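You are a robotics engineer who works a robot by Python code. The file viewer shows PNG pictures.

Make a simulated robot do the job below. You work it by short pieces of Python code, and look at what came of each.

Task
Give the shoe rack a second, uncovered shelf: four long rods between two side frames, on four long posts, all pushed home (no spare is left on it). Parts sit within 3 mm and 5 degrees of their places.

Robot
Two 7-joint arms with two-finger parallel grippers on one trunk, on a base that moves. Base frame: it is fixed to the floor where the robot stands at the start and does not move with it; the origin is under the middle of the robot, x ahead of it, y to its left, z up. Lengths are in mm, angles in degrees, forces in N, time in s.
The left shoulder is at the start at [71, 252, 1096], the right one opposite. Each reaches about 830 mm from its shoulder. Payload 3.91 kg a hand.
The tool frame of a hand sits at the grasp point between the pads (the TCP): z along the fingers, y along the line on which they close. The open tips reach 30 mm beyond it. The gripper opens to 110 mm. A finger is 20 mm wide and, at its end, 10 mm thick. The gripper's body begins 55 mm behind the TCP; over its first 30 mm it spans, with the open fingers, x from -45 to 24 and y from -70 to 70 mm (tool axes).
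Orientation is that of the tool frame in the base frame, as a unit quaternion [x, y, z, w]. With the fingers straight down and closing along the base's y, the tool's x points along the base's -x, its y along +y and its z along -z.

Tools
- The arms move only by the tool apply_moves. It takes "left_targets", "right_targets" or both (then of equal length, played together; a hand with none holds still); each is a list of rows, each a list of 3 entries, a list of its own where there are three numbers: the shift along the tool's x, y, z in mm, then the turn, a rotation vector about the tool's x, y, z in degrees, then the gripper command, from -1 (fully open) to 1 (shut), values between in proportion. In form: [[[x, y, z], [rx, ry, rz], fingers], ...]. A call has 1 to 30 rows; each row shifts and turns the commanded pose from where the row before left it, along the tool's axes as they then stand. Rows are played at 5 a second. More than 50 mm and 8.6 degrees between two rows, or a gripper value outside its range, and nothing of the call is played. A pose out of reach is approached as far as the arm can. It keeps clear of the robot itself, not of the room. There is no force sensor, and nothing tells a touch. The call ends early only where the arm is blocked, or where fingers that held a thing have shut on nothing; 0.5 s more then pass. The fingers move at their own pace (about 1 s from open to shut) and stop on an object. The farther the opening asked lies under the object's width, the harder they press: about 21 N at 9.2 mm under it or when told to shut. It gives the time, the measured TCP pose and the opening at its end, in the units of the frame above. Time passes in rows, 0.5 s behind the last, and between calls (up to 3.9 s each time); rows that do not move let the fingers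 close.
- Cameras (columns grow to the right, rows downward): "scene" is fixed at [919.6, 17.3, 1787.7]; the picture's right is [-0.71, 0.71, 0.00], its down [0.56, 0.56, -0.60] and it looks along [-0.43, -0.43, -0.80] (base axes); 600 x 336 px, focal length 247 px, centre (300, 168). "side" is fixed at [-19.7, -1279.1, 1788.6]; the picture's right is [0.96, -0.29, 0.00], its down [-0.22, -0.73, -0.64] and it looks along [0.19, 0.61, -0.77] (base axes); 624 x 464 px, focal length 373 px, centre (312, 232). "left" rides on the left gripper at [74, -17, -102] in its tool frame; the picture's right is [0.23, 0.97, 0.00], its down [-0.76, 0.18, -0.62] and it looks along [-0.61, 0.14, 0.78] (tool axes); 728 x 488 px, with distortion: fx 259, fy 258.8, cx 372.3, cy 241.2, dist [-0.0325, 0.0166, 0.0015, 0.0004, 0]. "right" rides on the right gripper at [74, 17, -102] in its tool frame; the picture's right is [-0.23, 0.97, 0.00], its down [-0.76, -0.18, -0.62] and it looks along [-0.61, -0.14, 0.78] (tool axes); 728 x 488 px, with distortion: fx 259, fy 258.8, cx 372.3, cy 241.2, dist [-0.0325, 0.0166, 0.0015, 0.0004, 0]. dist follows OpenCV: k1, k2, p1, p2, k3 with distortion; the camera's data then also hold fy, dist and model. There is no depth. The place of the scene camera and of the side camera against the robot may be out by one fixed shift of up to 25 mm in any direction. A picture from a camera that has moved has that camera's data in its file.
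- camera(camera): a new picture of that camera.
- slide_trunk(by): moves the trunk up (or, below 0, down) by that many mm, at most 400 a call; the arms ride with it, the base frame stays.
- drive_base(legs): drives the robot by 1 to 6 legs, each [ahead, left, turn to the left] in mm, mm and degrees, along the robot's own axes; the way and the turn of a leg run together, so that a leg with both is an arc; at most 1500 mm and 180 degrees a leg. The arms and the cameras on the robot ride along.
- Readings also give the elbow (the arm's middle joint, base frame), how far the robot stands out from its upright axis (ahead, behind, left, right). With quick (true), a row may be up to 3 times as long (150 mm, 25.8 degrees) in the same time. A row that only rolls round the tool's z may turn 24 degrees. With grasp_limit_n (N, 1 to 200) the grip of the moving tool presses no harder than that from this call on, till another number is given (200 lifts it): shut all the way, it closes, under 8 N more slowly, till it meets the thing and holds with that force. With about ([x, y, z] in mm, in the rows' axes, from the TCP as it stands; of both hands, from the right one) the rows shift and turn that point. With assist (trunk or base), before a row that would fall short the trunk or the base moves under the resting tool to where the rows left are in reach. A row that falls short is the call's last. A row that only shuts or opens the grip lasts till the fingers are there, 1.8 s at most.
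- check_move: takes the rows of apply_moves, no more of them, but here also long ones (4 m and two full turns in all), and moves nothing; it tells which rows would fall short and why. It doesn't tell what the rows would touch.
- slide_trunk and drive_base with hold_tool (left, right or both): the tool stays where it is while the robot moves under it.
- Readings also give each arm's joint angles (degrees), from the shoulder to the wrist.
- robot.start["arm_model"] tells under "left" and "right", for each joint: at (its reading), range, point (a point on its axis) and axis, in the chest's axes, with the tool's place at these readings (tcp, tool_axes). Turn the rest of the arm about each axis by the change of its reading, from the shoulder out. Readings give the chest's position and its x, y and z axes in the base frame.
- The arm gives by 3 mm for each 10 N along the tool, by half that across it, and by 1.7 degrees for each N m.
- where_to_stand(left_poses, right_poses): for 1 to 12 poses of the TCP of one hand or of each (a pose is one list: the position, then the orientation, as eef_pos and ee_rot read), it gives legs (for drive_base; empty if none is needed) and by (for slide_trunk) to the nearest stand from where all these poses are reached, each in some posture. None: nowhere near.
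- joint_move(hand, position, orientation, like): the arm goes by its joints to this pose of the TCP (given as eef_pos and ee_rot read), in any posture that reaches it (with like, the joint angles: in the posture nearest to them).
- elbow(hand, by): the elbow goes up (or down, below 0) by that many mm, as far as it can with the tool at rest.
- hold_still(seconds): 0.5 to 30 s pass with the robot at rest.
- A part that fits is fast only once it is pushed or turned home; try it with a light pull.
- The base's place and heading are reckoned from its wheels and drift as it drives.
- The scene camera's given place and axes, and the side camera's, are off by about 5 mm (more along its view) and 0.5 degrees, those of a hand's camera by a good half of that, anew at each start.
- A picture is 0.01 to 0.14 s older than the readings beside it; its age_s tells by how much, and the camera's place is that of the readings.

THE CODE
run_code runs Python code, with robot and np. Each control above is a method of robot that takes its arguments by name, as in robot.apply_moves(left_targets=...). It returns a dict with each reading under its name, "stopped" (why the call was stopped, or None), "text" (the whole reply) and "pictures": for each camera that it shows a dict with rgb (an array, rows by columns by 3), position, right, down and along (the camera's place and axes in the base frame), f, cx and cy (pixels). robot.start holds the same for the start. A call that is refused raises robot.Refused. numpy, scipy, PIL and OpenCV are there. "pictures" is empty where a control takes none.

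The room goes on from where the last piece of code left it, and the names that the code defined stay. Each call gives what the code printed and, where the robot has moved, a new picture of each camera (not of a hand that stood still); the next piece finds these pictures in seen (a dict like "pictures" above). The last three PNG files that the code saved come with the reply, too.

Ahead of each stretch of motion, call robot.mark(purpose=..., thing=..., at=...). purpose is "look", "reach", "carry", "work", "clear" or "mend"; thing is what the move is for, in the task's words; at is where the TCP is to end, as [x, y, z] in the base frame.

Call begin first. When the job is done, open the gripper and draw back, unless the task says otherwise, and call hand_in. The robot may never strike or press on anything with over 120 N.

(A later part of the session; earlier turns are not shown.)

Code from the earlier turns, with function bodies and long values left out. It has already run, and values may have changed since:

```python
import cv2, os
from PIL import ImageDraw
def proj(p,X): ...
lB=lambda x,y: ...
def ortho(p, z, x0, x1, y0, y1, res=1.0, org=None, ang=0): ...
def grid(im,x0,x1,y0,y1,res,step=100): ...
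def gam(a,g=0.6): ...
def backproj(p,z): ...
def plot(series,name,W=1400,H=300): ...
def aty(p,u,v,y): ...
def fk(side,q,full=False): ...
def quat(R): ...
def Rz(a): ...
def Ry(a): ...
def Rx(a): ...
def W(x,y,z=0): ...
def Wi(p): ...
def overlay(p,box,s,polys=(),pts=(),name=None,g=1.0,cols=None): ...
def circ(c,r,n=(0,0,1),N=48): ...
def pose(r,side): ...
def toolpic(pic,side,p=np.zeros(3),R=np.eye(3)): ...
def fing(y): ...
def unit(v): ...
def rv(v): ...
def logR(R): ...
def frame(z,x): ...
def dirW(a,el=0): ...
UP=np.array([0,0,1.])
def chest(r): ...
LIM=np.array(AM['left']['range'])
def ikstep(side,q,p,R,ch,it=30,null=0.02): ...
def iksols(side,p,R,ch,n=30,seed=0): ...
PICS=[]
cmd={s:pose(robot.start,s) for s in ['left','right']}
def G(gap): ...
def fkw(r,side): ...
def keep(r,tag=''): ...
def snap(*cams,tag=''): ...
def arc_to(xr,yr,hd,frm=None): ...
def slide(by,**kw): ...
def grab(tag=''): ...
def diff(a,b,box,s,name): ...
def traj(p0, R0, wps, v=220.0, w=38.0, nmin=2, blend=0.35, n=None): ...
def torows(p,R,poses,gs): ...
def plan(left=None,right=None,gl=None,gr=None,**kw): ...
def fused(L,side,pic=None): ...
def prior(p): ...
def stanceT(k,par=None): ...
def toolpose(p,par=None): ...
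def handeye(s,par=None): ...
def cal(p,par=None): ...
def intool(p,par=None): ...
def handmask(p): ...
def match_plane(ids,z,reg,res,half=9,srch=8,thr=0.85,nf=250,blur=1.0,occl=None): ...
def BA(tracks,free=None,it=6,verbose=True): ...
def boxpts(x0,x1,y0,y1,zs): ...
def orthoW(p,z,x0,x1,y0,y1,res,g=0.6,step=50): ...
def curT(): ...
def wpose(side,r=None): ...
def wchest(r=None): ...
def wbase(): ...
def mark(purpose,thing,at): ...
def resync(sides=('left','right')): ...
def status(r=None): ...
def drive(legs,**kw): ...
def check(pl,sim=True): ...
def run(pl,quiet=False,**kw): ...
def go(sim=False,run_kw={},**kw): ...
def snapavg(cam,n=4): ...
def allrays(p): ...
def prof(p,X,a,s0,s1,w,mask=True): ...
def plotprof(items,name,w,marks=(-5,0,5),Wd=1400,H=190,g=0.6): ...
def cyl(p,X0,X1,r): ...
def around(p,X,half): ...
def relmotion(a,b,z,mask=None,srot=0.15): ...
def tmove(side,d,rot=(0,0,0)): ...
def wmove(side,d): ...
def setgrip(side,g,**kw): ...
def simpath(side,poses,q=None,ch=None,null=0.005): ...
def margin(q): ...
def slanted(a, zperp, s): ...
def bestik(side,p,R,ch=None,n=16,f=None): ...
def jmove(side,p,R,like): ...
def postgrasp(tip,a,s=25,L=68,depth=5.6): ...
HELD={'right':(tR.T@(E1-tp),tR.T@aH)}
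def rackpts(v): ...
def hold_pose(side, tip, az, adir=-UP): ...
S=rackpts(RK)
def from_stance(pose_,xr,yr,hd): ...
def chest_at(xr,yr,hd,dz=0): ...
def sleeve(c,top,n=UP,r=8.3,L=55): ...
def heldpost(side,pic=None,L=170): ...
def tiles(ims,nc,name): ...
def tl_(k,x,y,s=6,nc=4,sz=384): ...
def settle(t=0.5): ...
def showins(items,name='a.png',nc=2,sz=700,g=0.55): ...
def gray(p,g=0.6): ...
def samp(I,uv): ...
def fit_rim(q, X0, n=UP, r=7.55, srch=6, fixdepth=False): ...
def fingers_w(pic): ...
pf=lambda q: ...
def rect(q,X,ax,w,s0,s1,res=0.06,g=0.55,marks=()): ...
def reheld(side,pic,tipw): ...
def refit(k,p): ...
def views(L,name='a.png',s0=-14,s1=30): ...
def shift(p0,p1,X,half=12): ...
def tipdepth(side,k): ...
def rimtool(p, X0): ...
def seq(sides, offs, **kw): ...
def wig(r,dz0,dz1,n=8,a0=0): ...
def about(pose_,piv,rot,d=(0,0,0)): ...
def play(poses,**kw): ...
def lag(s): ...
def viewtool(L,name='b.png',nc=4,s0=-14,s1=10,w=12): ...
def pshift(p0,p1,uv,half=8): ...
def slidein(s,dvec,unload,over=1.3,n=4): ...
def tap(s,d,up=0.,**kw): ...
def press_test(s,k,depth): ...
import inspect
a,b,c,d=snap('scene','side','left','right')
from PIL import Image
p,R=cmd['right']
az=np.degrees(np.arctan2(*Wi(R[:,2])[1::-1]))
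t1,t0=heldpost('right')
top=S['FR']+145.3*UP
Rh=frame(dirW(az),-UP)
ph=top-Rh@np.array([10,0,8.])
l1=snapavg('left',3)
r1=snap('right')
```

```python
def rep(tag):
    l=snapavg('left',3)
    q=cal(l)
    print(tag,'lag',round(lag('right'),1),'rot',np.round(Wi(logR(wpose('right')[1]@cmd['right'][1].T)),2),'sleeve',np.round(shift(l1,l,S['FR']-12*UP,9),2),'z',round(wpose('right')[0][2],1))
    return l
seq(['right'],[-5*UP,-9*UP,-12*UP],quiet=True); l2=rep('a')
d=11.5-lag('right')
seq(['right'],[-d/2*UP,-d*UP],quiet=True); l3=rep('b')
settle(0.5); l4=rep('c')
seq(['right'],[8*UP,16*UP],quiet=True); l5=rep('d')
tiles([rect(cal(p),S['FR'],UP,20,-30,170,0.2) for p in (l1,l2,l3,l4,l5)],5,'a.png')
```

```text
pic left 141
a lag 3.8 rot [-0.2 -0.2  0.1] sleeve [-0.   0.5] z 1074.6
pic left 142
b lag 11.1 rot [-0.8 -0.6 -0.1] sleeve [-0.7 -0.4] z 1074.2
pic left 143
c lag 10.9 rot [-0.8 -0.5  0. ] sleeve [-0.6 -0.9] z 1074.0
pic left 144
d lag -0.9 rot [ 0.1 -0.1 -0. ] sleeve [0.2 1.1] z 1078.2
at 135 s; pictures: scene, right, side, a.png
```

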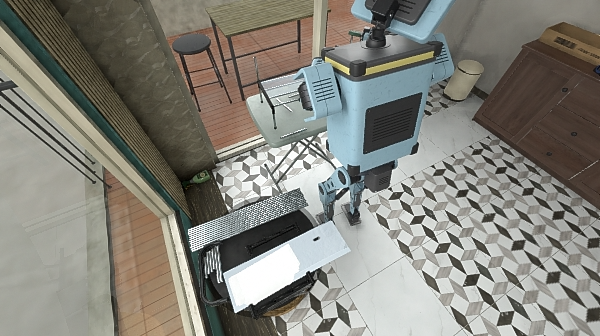

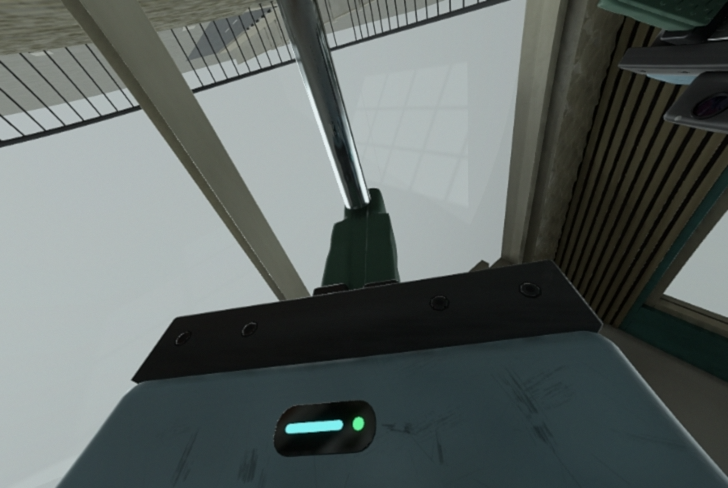

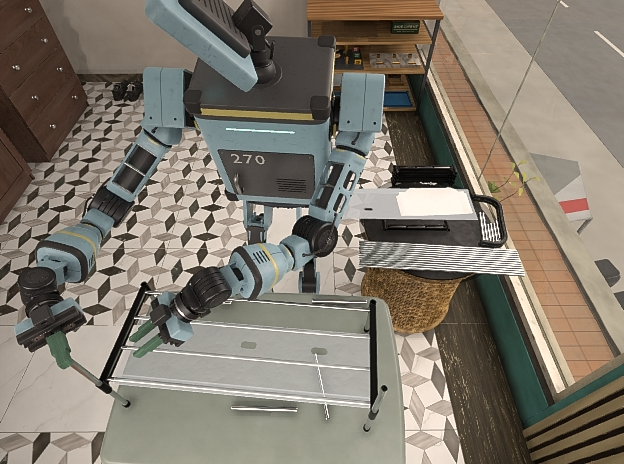

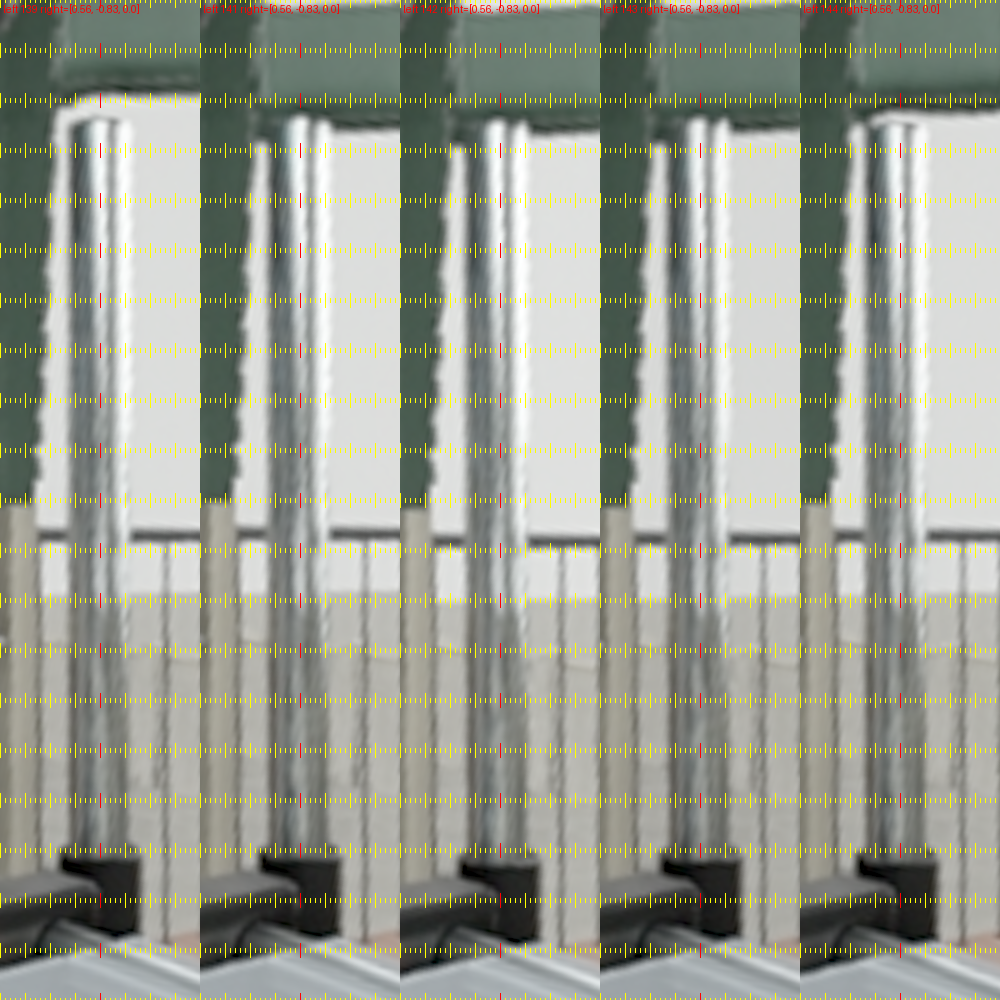

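```python
mark('work','long post',ph-24*UP)
setgrip('right',G(26),quiet=True)
seq(['right'],[-12*UP,-26*UP],quiet=True)
setgrip('right',1,quiet=True)
m0=snapavg('left',3)
seq(['right'],[2.5*UP,5*UP],quiet=True)
m1=snapavg('left',3); print(lag('right'))
tiles([rect(cal(m0)|{'fl':p['fl']},S['FR'],UP,40,-60,170,0.25) for p in (l5,m0,m1)],5,'a.png')
print(shift(m0,m1,S['FR']-12*UP,9))
```

```text
pic left 145
pic left 146
0.27000188940519365
[0.4 0. ]
at 139 s; pictures: scene, right, side, a.png
```

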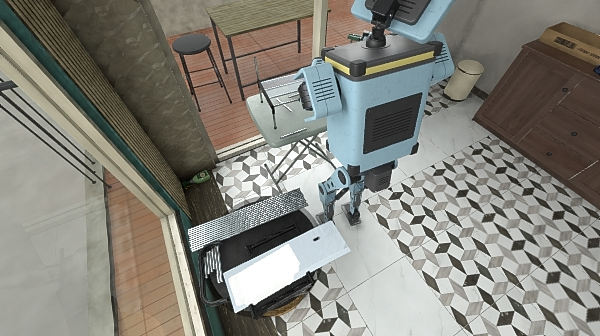

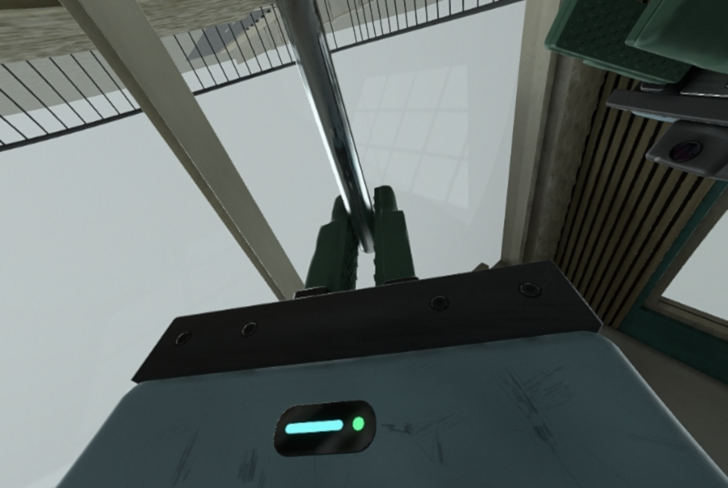

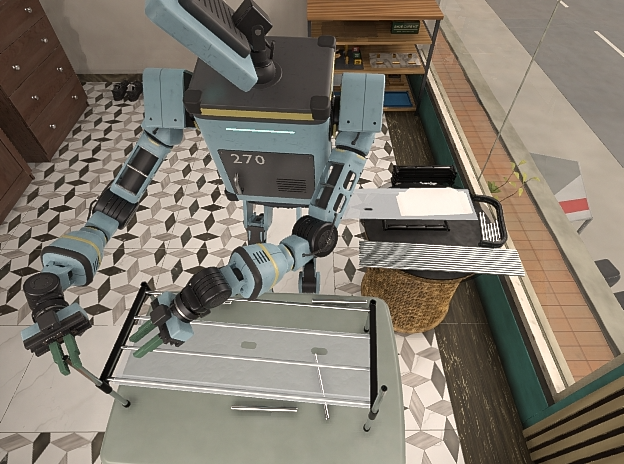

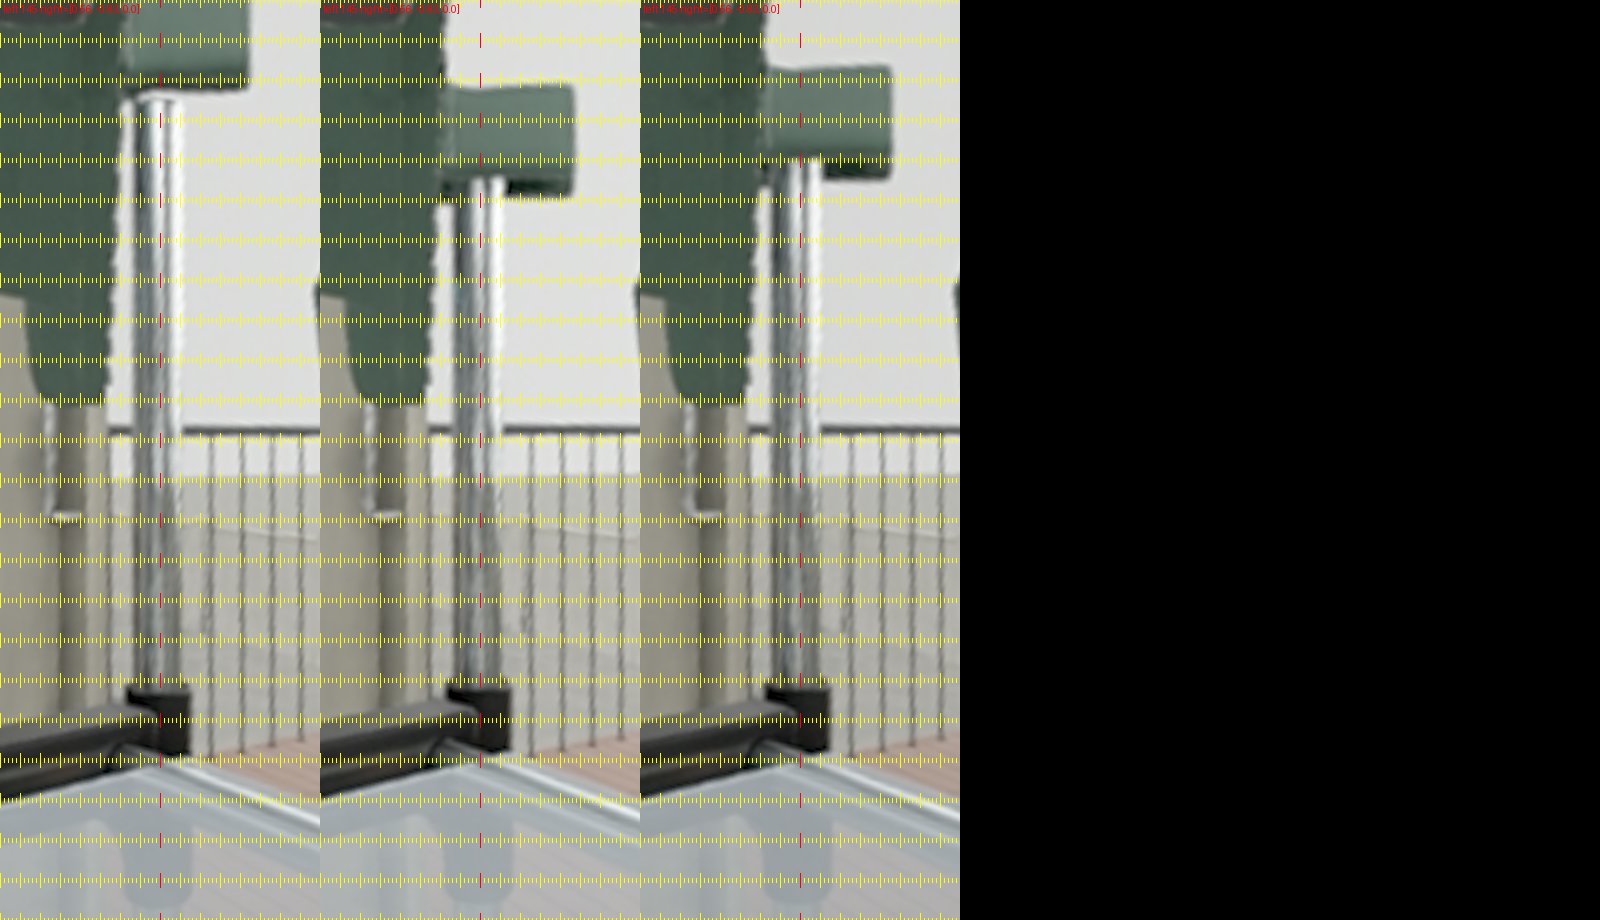

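```python
seq(['right'],[-4*UP,-8*UP],quiet=True); print(lag('right'))
mark('clear','long post',cmd['right'][0])
setgrip('right',G(34),quiet=True)
def toolview(pic,side,pose,plane='yz',off=0,res=0.6):
    q=cal(pic); p,R=pose
    A,B=np.meshgrid(np.arange(-130,130,res),np.arange(-380,50,res))
    L=np.c_[np.full(A.size,off),A.ravel(),B.ravel()] if plane=='yz' else np.c_[A.ravel(),np.full(A.size,off),B.ravel()]
    uv=proj(q,p+L@R.T).astype(np.float32)
    I=cv2.remap(q['rgb'],uv[:,0].reshape(A.shape),uv[:,1].reshape(A.shape),cv2.INTER_CUBIC)
    im=Image.fromarray(gam(I,0.7)); d=ImageDraw.Draw(im)
    for z in range(-350,50,50):
        for a in range(-100,101,50):
            u,v=(a+130)/res,(z+380)/res; d.line([u-4,v,u+4,v],fill='red'); d.line([u,v-4,u,v+4],fill='red')
        d.text((0,(z+380)/res),str(z),fill='red')
    print('cam in tool',np.round(R.T@(q['position']-p)))
    return im
s=snapavg('side',4); l=snap('left')
tiles([toolview(s,'right',wpose('right')),toolview(s,'left',wpose('left')),toolview(PICS[136],'right',toolpose(PICS[137]),'xz')],3,'a.png')
```

```text
1.7166358810577549
pic side 147
pics [('left', 148)]
cam in tool [-739.  213.  526.]
cam in tool [-641.  489. -466.]
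cam in tool [-29. 259.  18.]
at 140 s; pictures: scene, right, side, a.png
```

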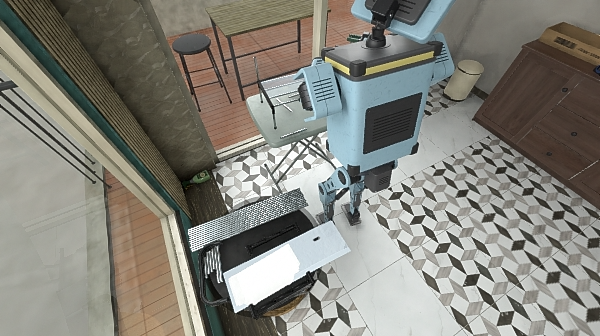

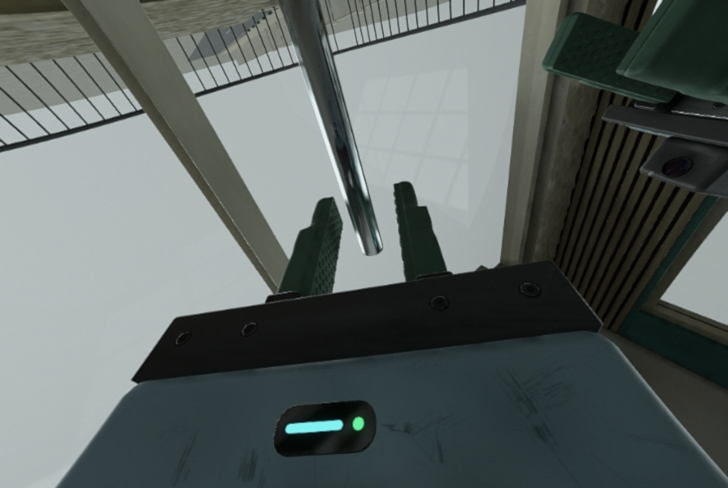

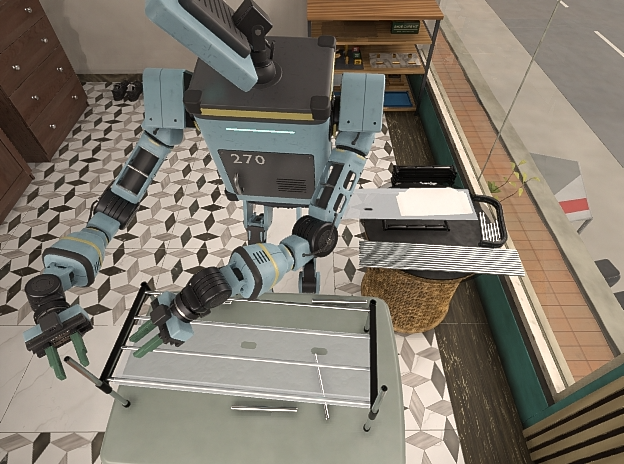

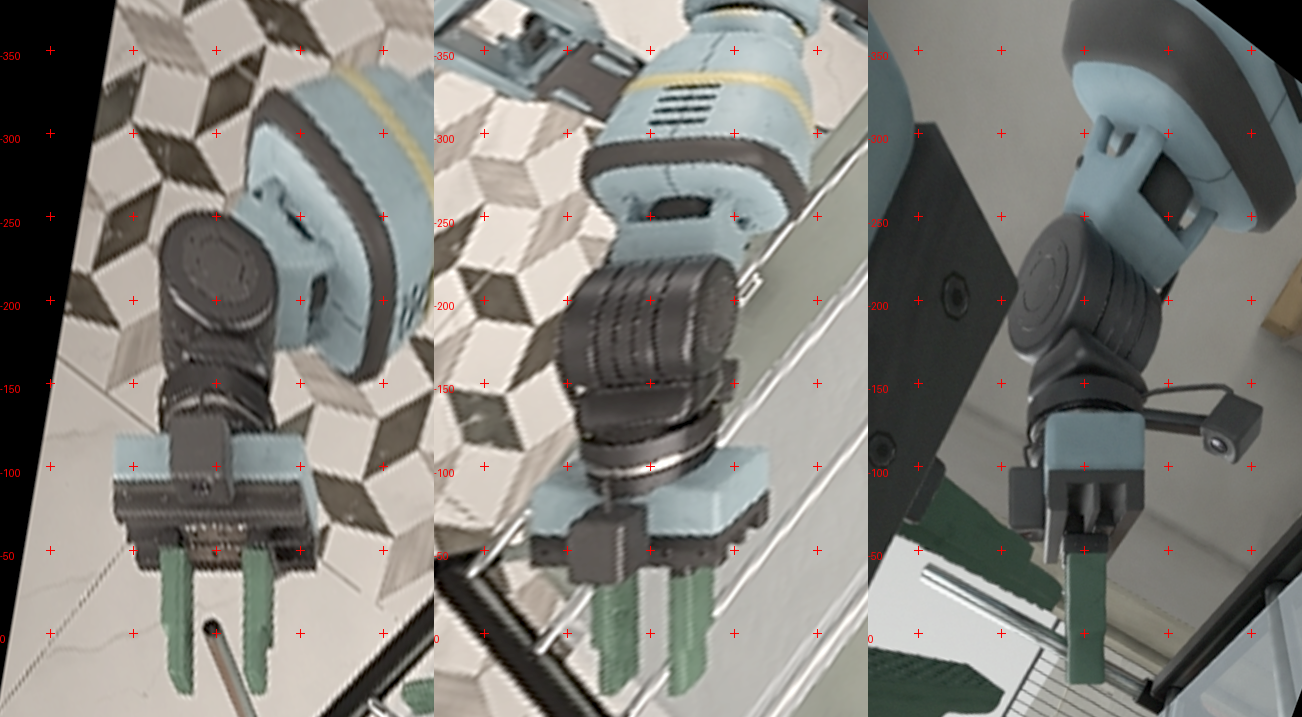

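```python
print(LIM.T)
def boxpts(x0,x1,y0,y1,z0,z1,st=6):
    g=np.array(np.meshgrid(*[np.linspace(a,b,max(2,int((b-a)/st)+1)) for a,b in ((x0,x1),(y0,y1),(z0,z1))])).reshape(3,-1).T
    m=np.isclose(g,[x0,y0,z0]).any(1)|np.isclose(g,[x1,y1,z1]).any(1); return g[m]
def handpts(side,gap):
    s=1 if side=='right' else -1; h=gap/2
    F=[boxpts(-10,10,h,h+10,5,30,3),boxpts(-10,10,-h-10,-h,5,30,3),boxpts(-10,10,h,h+16,-55,5),boxpts(-10,10,-h-16,-h,-55,5)]
    B=[boxpts(-24,24,-61,61,-106,-55),boxpts(-45,-24,-19,19,-97,-55),boxpts(68,106,s*17-17,s*17+17,-147,-98),boxpts(24,70,s*10-12,s*10+12,-135,-115)]
    B+=[circ([0,0,z],38,UP,25) for z in range(-160,-100,10)]
    rg=np.random.default_rng(0); v=rg.normal(size=(300,3)); B.append(v/np.linalg.norm(v,axis=1)[:,None]*58+[0,0,-195])
    return np.vstack(F),np.vstack(B)
def segd(X,A,B):
    d=B-A; t=np.clip((X-A)@d/(d@d),0,1); return np.linalg.norm(X-A-np.outer(t,d),axis=1)
def clear(side,pose,gap,caps):
    p,R=pose; out=[]
    for L in handpts(side,gap):
        X=p+L@R.T; out.append(round(min(segd(X,A,B).min()-r for A,B,r in caps),1))
    return out
def rackcaps():
    C=[]
    for k in S: C.append((S[k]-167*UP,S[k]+(146 if k in DONE else 0)*UP,8.4))
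    for a,b in (('NL','FL'),('NR','FR')): C.append((S[a]-16*UP,S[b]-16*UP,13))
    for f in (13,93,173,253): C.append((S['NL']+(S['FL']-S['NL'])*f/266-16*UP,S['NR']+(S['FR']-S['NR'])*f/266-16*UP,7))
    return C
DONE={'FL','FR'}
ch=wchest()
opts={'left':[(W(337,-660,758.4),179),(W(505,-662,758.4),-1)],'right':[(W(86,-666,758.4),0),(W(-85,-667,758.4),180)]}
for side in opts:
    for tip,az in opts[side]:
        p,R,tt,d=postgrasp(tip,dirW(az))
        if side=='right': p,R=about((p,R),tip,dirW(0)*-9,2.4*UP)
        print(side,az,clear(side,(p,R),22,rackcaps()))
        for s in iksols(side,p,R,ch,24)[:4]: print('   ',round(s[0]),np.round(s[1]),np.round(Wi(s[2])))
for side,k,azs in (('left','NL',(-180,-160,-140,-120)),('right','NR',(-10,-30,-50,-70))):
    HELD[side]=(tt,d)
    for az in azs:
        p,R=hold_pose(side,S[k],az); print(side,az)
        for s in iksols(side,p,R,ch,24)[:3]: print('   ',round(s[0]),np.round(s[1]),np.round(Wi(s[2])))
```

```text
[[ -66.  -23. -147.    2. -164. -115. -172.]
 [ 170.  147.  147.  144.  164.  115.  172.]]
left 179 [np.float64(72.8), np.float64(24.9)]
    29 [  13.   41.  -25.  115. -124.   77.  -54.] [ 675. -413.  968.]
    26 [   8.   28.  -12.  115. -132.   89.  -63.] [ 619. -382.  930.]
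    11 [   6.    6.    5.  115. -147.  104.  -81.] [ 507. -360.  897.]
    10 [   6.    5.    5.  115.   32. -105.   98.] [ 502. -360.  896.]
left -1 [np.float64(75.4), np.float64(30.3)]
    7 [   7.  -16.   -5.  112.  -43. -104.  -94.] [ 374. -355.  908.]
    7 [  7. -16.  -5. 112. 137. 104.  86.] [ 373. -355.  909.]
    4 [ 100.   24. -138.  112. -113.   71. -168.] [ 561. -694. 1178.]
    2 [  41.   36.  -65.  112.   29. -113.  -24.] [ 628. -531.  978.]
right 0 [np.float64(64.9), np.float64(7.5)]
    32 [  20.   37.  -31.  112. -129.   74.  -61.] [-225. -368.  956.]
    27 [  13.   23.  -17.  112. -137.   86.  -72.] [-158. -341.  918.]
    22 [  11.   15.  -10.  112. -142.   92.  -79.] [-116. -334.  904.]
    17 [ 10.   4.  -1. 112.  30. -98.  92.] [ -57. -333.  895.]
right 180 [np.float64(64.8), np.float64(9.1)]
    14 [  10.   -6.  -18.  109.  -35. -101.  -84.] [  11. -339.  897.]
    10 [  8. -13. -13. 109. 139.  97.  90.] [  50. -333.  905.]
    8 [  50.   32.  -76.  109. -156.  107.  156.] [-202. -497.  990.]
    7 [  15.    5.  -28.  109.  -23. -108.  -72.] [ -53. -360.  896.]
left -180
    45 [ 43.  78. -45.  99. -35.  64.  86.] [ 782. -467. 1158.]
    37 [ 21.  63.  -9.  99. 127. -76. -81.] [ 758. -449. 1079.]
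    34 [ 23.  66. -13.  99. 130. -73. -83.] [ 764. -451. 1093.]
left -160
    31 [ -4.  67.   9. 113. 125. -51. -71.] [ 776. -390. 1100.]
    31 [ 42.  90. -55. 113. -20.  36.  80.] [ 797. -432. 1214.]
    31 [-35.  90.  22. 113. -19.  36.  80.] [ 797. -432. 1214.]
left -140
    17 [-23.  65.  21. 127. 102. -29. -45.] [ 778. -345. 1107.]
    17 [ 62.  96. -81. 127.   7.   9.  61.] [ 801. -407. 1234.]
    17 [ -2.  32.  26. 127. -96.  67. 138.] [ 658. -340.  956.]
left -120
    6 [ 52.  95. -76. 138. 150.  23. -76.] [ 800. -411. 1234.]
    6 [-16.  44.  19. 138.  53. -40.  -5.] [ 712. -301. 1014.]
    6 [  -8.   25.   24.  138. -122.   58.  160.] [ 627. -303.  944.]
right -10
    45 [ 43.  78. -45.  99. -35.  63.  86.] [-359. -368. 1157.]
    37 [ 21.  63.  -9.  99. 127. -75. -80.] [-332. -355. 1078.]
    34 [ 23.  66. -13.  99. 130. -73. -83.] [-339. -355. 1093.]
right -30
    31 [-35.  90.  21. 113. -19.  35.  80.] [-368. -333. 1215.]
    31 [ 42.  90. -55. 113. -20.  35.  81.] [-368. -332. 1214.]
    31 [ -4.  67.   9. 113. 124. -51. -70.] [-339. -294. 1098.]
right -50
    17 [ -2.  31.  26. 127. -97.  67. 138.] [-213. -265.  955.]
    17 [-28.  70.  22. 127. -73.  23. 133.] [-346. -258. 1136.]
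    17 [ 107.   97. -124.  127.  -28.    9.   93.] [-365. -293. 1211.]
right -70
    5 [  -7.   24.   23.  139. -123.   59.  160.] [-173. -234.  941.]
    5 [-16.  42.  19. 139.  53. -42.  -5.] [-256. -217. 1008.]
    5 [ 47.  95. -72. 139. 150.  24. -76.] [-368. -313. 1234.]
at 140 s; pictures: none, as the robot has not moved
```

```python
def grasps(sl=15,lean=9):
    pL,RL,tt,d=postgrasp(W(505,-662,758.4),dirW(-1),s=sl,L=64)
    tip=W(-85,-667,758.4); pR,RR,_,_=postgrasp(tip,dirW(180),s=sl,L=66); pR,RR=about((pR,RR),tip,dirW(0)*-lean,2.4*UP)
    return (pL,RL),(pR,RR)
gL,gR=grasps()
print(Wi(gL[0]),Wi(gR[0]),Wi(gR[1][:,2]),clear('right',gR,22,rackcaps()),clear('left',gL,22,rackcaps()))
preL=(gL[0]+W(0,15,75),gL[1]); preR=(gR[0]+W(0,35,75),gR[1])
wl=[(W(250,-640,990),cmd['left'][1]@rv(logR(cmd['left'][1].T@gL[1])*0.6)),(gL[0]+W(0,30,160),gL[1]),preL]
wr=[tmove('right',[-5,0,-50]),(W(-50,-630,990),cmd['right'][1]@rv(logR(cmd['right'][1].T@gR[1])*0.9)),preR]
pl=plan(left=wl,right=wr,gl=G(26),gr=G(21))
check(pl,True)
for s in pl: print(s,[clear(s,x,30,rackcaps()) for x in pl[s][0]][::2])
```

```text
[ 433.2 -660.7  784.4] [ -11.2 -662.9  786.4] [-0.3 -0.2 -1. ] [np.float64(63.0), np.float64(7.4)] [np.float64(74.5), np.float64(31.1)]
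   sim left 6 [ 146. -734.  996.] q [  45.    2.  -40.  116. -149.  100.  170.] err 0.0 elbow [ 446. -564.  952.]
   sim left 9 [ 229. -664.  990.] q [  44.   11.  -42.  132. -142.  115.  172.] err 16.8 elbow [ 497. -559.  950.]
   sim left 10 [ 259. -648.  986.] q [  45.   16.  -44.  135. -137.  115.  172.] err 33.8 elbow [ 526. -567.  959.]
   sim left 11 [ 291. -639.  979.] q [  48.   23.  -47.  138. -131.  115.  172.] err 42.0 elbow [ 560. -575.  975.]
   sim left 12 [ 325. -636.  971.] q [  51.   30.  -50.  138. -125.  115.  172.] err 40.5 elbow [ 596. -582.  997.]
   sim left 13 [ 359. -634.  963.] q [  55.   37.  -54.  139. -121.  115.  172.] err 33.8 elbow [ 629. -585. 1023.]
   sim left 14 [ 394. -633.  954.] q [  58.   43.  -60.  139. -119.  115.  172.] err 24.5 elbow [ 658. -585. 1049.]
   sim left 15 [ 423. -632.  942.] q [  61.   48.  -66.  138. -118.  115.  172.] err 12.3 elbow [ 679. -581. 1068.]
   sim left 18 [ 433. -646.  859.] q [  53.   48.  -70.  128. -132.  108.  166.] err 0.0 elbow [ 680. -557. 1042.]
   sim right 6 [-131. -805. 1030.] q [ 39.  63. -24. 109.  90. -47. -45.] err 0.0 elbow [-333. -398. 1093.]
   sim right 12 [ -73. -679. 1001.] q [ 53.  63. -41. 136.  64. -88. -23.] err 0.0 elbow [-331. -430. 1109.]
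   sim right 18 [ -11. -628.  861.] q [  53.   42.  -73.  129.   36. -108.  -19.] err 0.0 elbow [-250. -489. 1025.]
check: 19 rows; left hand would fall short: row 10, 11, 12, 13 (row 10: joint 6, 7 at its end (1 is at the shoulder); short by 18.0 mm and 3.0 degrees; another posture of the arm reaches the last pose; with assist the robot looks for a place from which the rows are in reach)
left [[np.float64(72.4), np.float64(45.9)], [np.float64(67.1), np.float64(63.8)], [np.float64(61.8), np.float64(85.9)], [np.float64(54.6), np.float64(118.7)], [np.float64(59.2), np.float64(128.6)], [np.float64(79.8), np.float64(136.9)], [np.float64(86.4), np.float64(132.2)], [np.float64(91.1), np.float64(112.7)], [np.float64(83.9), np.float64(75.2)], [np.float64(73.3), np.float64(42.4)]]
right [[np.float64(6.6), np.float64(61.9)], [np.float64(31.4), np.float64(91.3)], [np.float64(67.2), np.float64(107.5)], [np.float64(86.6), np.float64(101.6)], [np.float64(76.0), np.float64(100.9)], [np.float64(60.5), np.float64(114.5)], [np.float64(62.0), np.float64(128.1)], [np.float64(67.7), np.float64(134.5)], [np.float64(52.1), np.float64(81.9)], [np.float64(59.3), np.float64(37.8)]]
at 140 s; pictures: scene, side
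```

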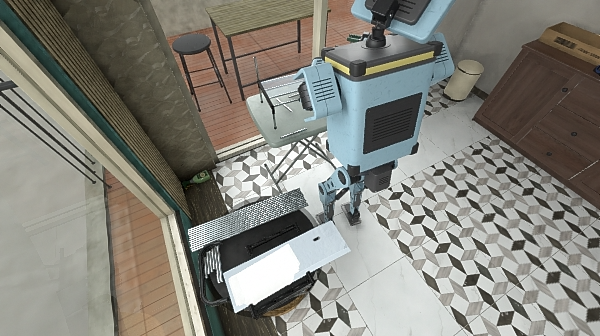

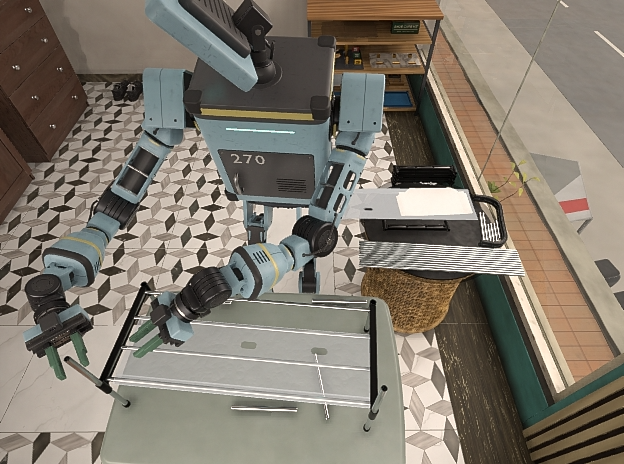

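```python
def slerp(R0,R1,f): return R0@rv(logR(R0.T@R1)*f)
preL=(gL[0]+W(0,5,55),gL[1]); preR=(gR[0]+W(0,28,60),gR[1])
wl=[(W(370,-660,960),slerp(cmd['left'][1],gL[1],0.5)),preL]
wr=[tmove('right',[-5,0,-50]),(W(-45,-625,970),slerp(cmd['right'][1],gR[1],0.75)),preR]
pl=plan(left=wl,right=wr,gl=G(26),gr=lambda f:G(34) if f<0.25 else G(21))
ok=check(pl,True)
cl={s:np.min([clear(s,x,30,rackcaps()) for x in pl[s][0][2:]],0) for s in pl}; print(cl)
if ok and min(c.min() for c in cl.values())>12:
    mark('reach','long posts',gL[0]); run(pl)
    l,r=snapavg('left',2),snapavg('right',2)
    tiles([overlay(cal(l),(150,0,600,330),1.7,cyl(cal(l),W(505,-662,758.4),W(337,-660,758.4),6.2)),overlay(cal(r),(150,0,600,330),1.7,cyl(cal(r),W(86,-666,758.4),W(-85,-667,758.4),6.2))],2,'a.png')
```

```text
sim left 6 [ 203. -758.  979.] q [  41.   14.  -35.  120. -141.   87.  168.] err 0.0 elbow [ 519. -547.  945.]
   sim left 12 [ 383. -660.  931.] q [  30.   42.  -31.  138. -129.  101.  163.] err 0.0 elbow [ 671. -489.  987.]
   sim left 17 [ 433. -656.  839.] q [  41.   43.  -57.  124. -141.  112.  156.] err 0.0 elbow [ 663. -525. 1000.]
   sim right 6 [-121. -787. 1017.] q [ 32.  65. -21. 113.  90. -42. -44.] err 0.0 elbow [-336. -380. 1092.]
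   sim right 12 [ -52. -642.  971.] q [ 41.  64. -39. 143.  56. -83. -18.] err 0.0 elbow [-332. -400. 1093.]
   sim right 17 [ -11. -635.  846.] q [  48.   40.  -68.  126.   32. -108.  -23.] err 0.0 elbow [-241. -475. 1007.]
check: 18 rows; every row is in reach
{'left': array([32.6, 32. ]), 'right': array([33.6, 27.9])}
t 144.4 stopped: None | base [ 219.2 -325.8] -95.0 chest [ 218.5 -336.7 1233.1] trunk [-481.0, 33.0]
  left room [ 433.5 -659.1  838.7] off cmd [ 0.3 -3.3 -0.7] [0.13, -0.05, -0.2] gap 26.5 q [  41   43  -57  123 -141  112  156] elbow [ 660. -523. 1001.]
  right room [ -11.4 -636.2  845.3] off cmd [-0.2 -1.2 -1.2] [-0.18, -0.07, -0.08] gap 20.5 q [  47   40  -67  126   31 -109  -24] elbow [-241. -473. 1003.]
pic left 149
pic right 150
at 144 s; pictures: scene, right, left, side, a.png
```

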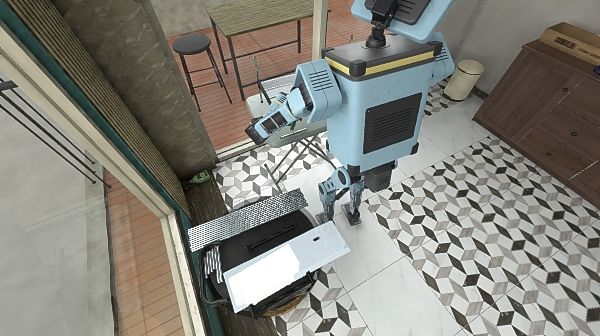

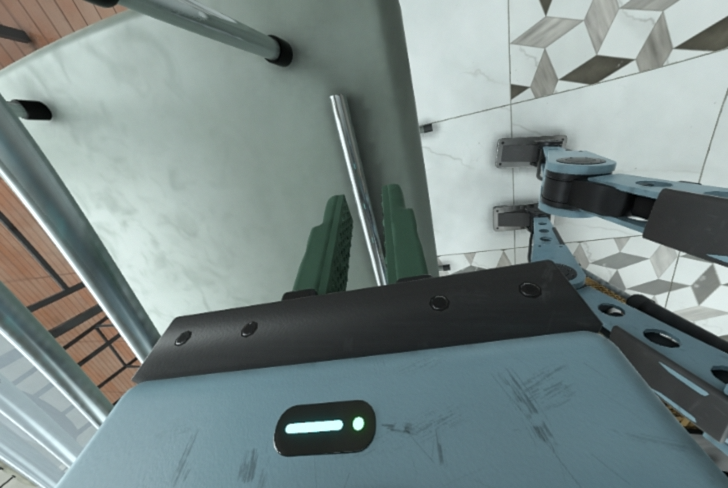

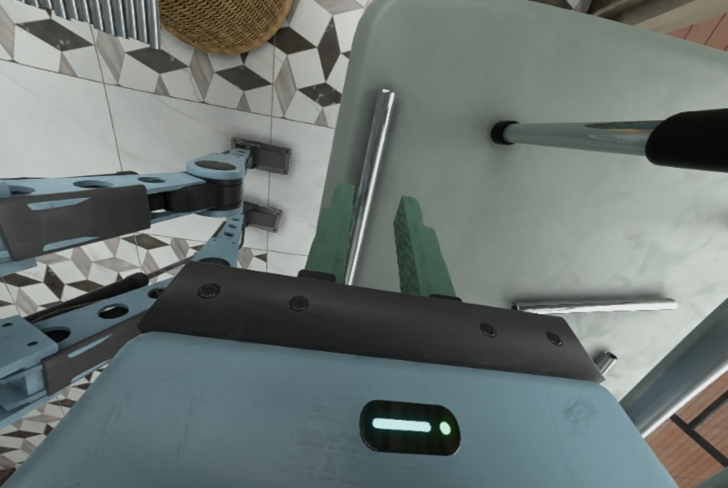

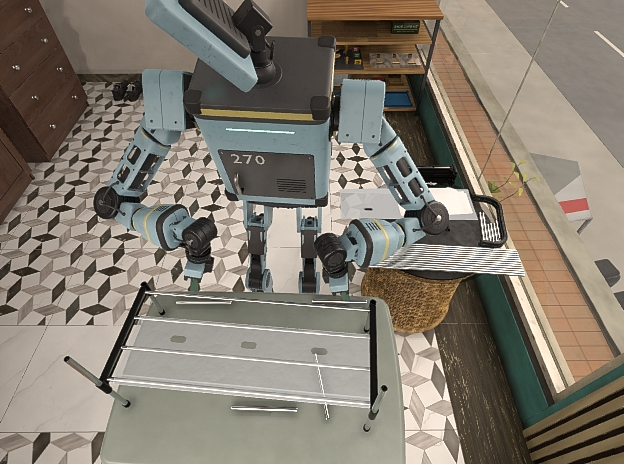

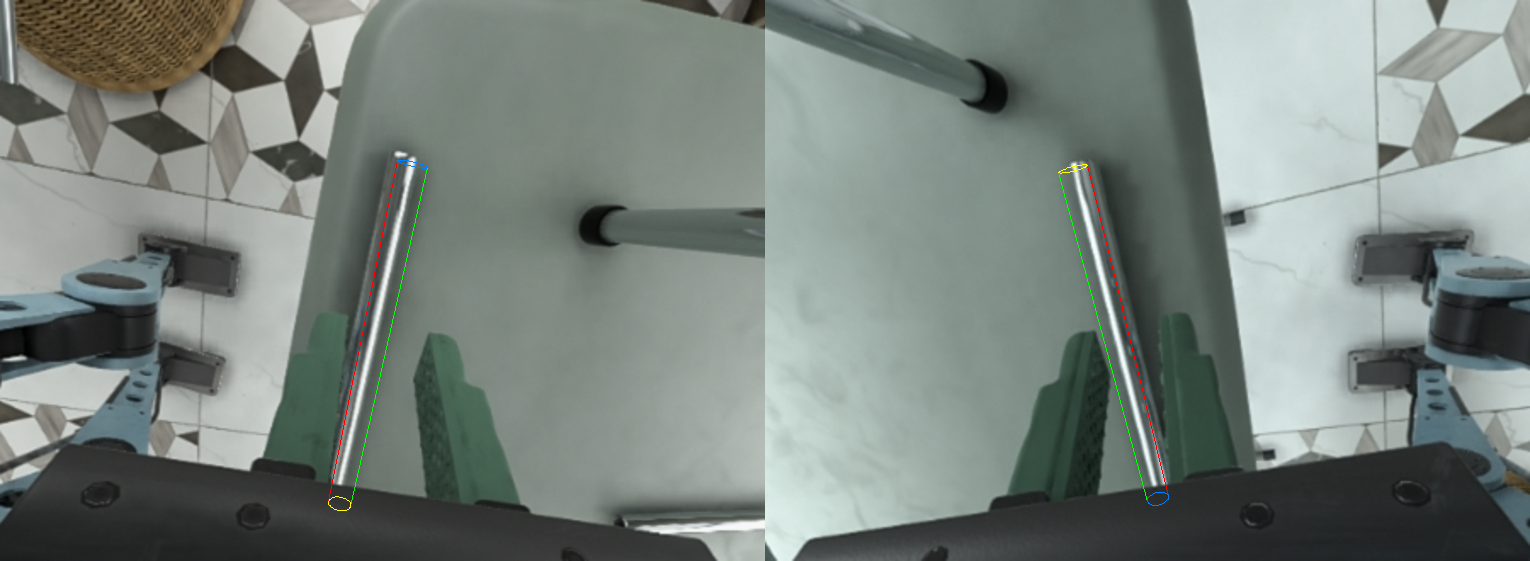

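```python
settle(1.0); status()
l,r=snapavg('left',3),snapavg('right',3)
tiles([rect(cal(l),W(505,-662,758.4),dirW(-1),16,-150,12,0.16,g=1),rect(cal(r),W(-85,-667,758.4),dirW(180),16,-150,12,0.16,g=1),
       rect(cal(l),S['NL']-167.3*UP,UP,20,-20,142,0.16,g=0.8),rect(cal(r),S['NR']-167.3*UP,UP,20,-20,142,0.16,g=0.8)],4,'a.png')
```

```text
t 145.4 stopped: None | base [ 219.2 -325.9] -95.0 chest [ 218.5 -336.7 1233.1] trunk [-481.0, 33.0]
  left room [ 433.3 -659.2  839.1] off cmd [ 0.1 -3.5 -0.2] [-0.01, 0.18, -0.14] gap 26.5 q [  41   43  -56  123 -141  112  156] elbow [ 660. -523. 1001.]
  right room [ -11.4 -635.9  845.3] off cmd [-0.2 -1.  -1.1] [-0.16, -0.21, -0.12] gap 20.5 q [  47   40  -66  126   31 -109  -24] elbow [-241. -472. 1001.]
pic left 151
pic right 152
at 145 s; pictures: scene, side, a.png
```

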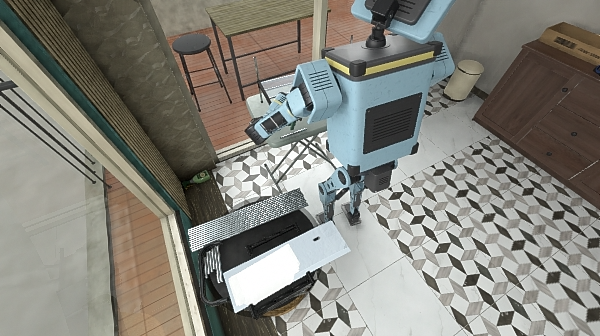

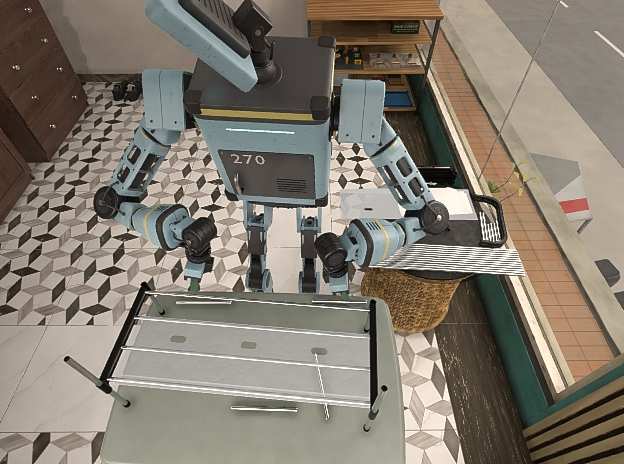

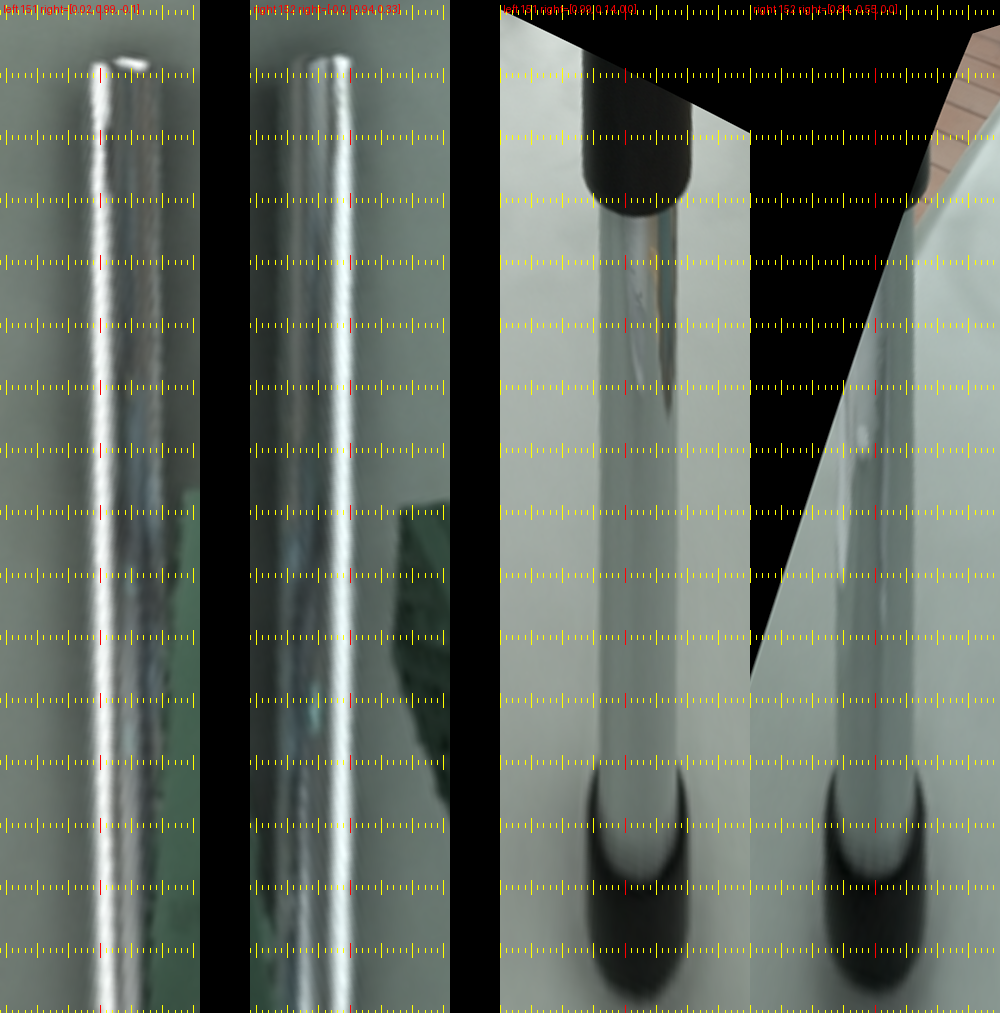

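```python
def resyncp(sides=('left','right'),fr=0.5):
    for s in sides: p,R=wpose(s); cmd[s]=(p,slerp(cmd[s][1],R,fr))
resyncp()
tip1=W(507,-658.3,758.4); tip2=W(-87.5,-661.4,758.4)
pL,RL,tt,d=postgrasp(tip1,dirW(-1.1),s=15,L=63,depth=5.4); gL=(pL,RL)
pR,RR,_,_=postgrasp(tip2,dirW(180),s=15,L=63,depth=5.4); gR=about((pR,RR),tip2,dirW(0)*-6,1.7*UP)
print(clear('right',gR,21,rackcaps()))
mark('reach','long posts',gL[0])
go(left=[(gL[0]+16*UP,gL[1]),gL],right=[(gR[0]+W(0,1,18),gR[1]),gR],v=70)
l,r=snapavg('left',2),snapavg('right',2)
go(gl=1,gr=1,n=1)
l2,r2=snapavg('left',2),snapavg('right',2)
tiles([rect(cal(p),tip1,dirW(-1),22,-110,12,0.16,g=1) for p in (l,l2)]+[rect(cal(p),tip2,dirW(180),22,-110,12,0.16,g=1) for p in (r,r2)],4,'a.png')
```

```text
[np.float64(64.8), np.float64(5.5)]
check: 6 rows; every row is in reach
t 146.9 stopped: None | base [ 219.2 -325.9] -95.0 chest [ 218.5 -336.7 1233.1] trunk [-481.0, 33.0]
  left room [ 437.1 -654.1  784.4] off cmd [ 0.6  2.9 -0.2] [0.06, 0.14, -0.02] gap 26.5 q [  37   42  -59  117 -146  104  154] elbow [ 659. -508.  988.]
  right room [ -16.4 -658.4  787.1] off cmd [0.7 0.2 0.9] [0.41, -0.17, -0.01] gap 20.5 q [  46   37  -68  113   30 -100  -29] elbow [-225. -473.  995.]
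pic left 153
pic right 154
check: 1 rows; every row is in reach
t 147.7 stopped: None | base [ 219.2 -325.9] -95.0 chest [ 218.5 -336.7 1233.1] trunk [-481.0, 33.0]
  left room [ 437.1 -654.1  784.4] off cmd [ 0.5  2.9 -0.2] [0.05, 0.17, -0.03] gap 11.1 q [  37   42  -59  117 -146  104  154] elbow [ 659. -508.  988.]
  right room [ -16.5 -658.4  787. ] off cmd [0.6 0.3 0.9] [0.33, -0.11, -0.0] gap 11.3 q [  46   37  -68  113   30 -100  -29] elbow [-225. -473.  995.]
pic left 155
pic right 156
at 148 s; pictures: scene, right, left, side, a.png
```

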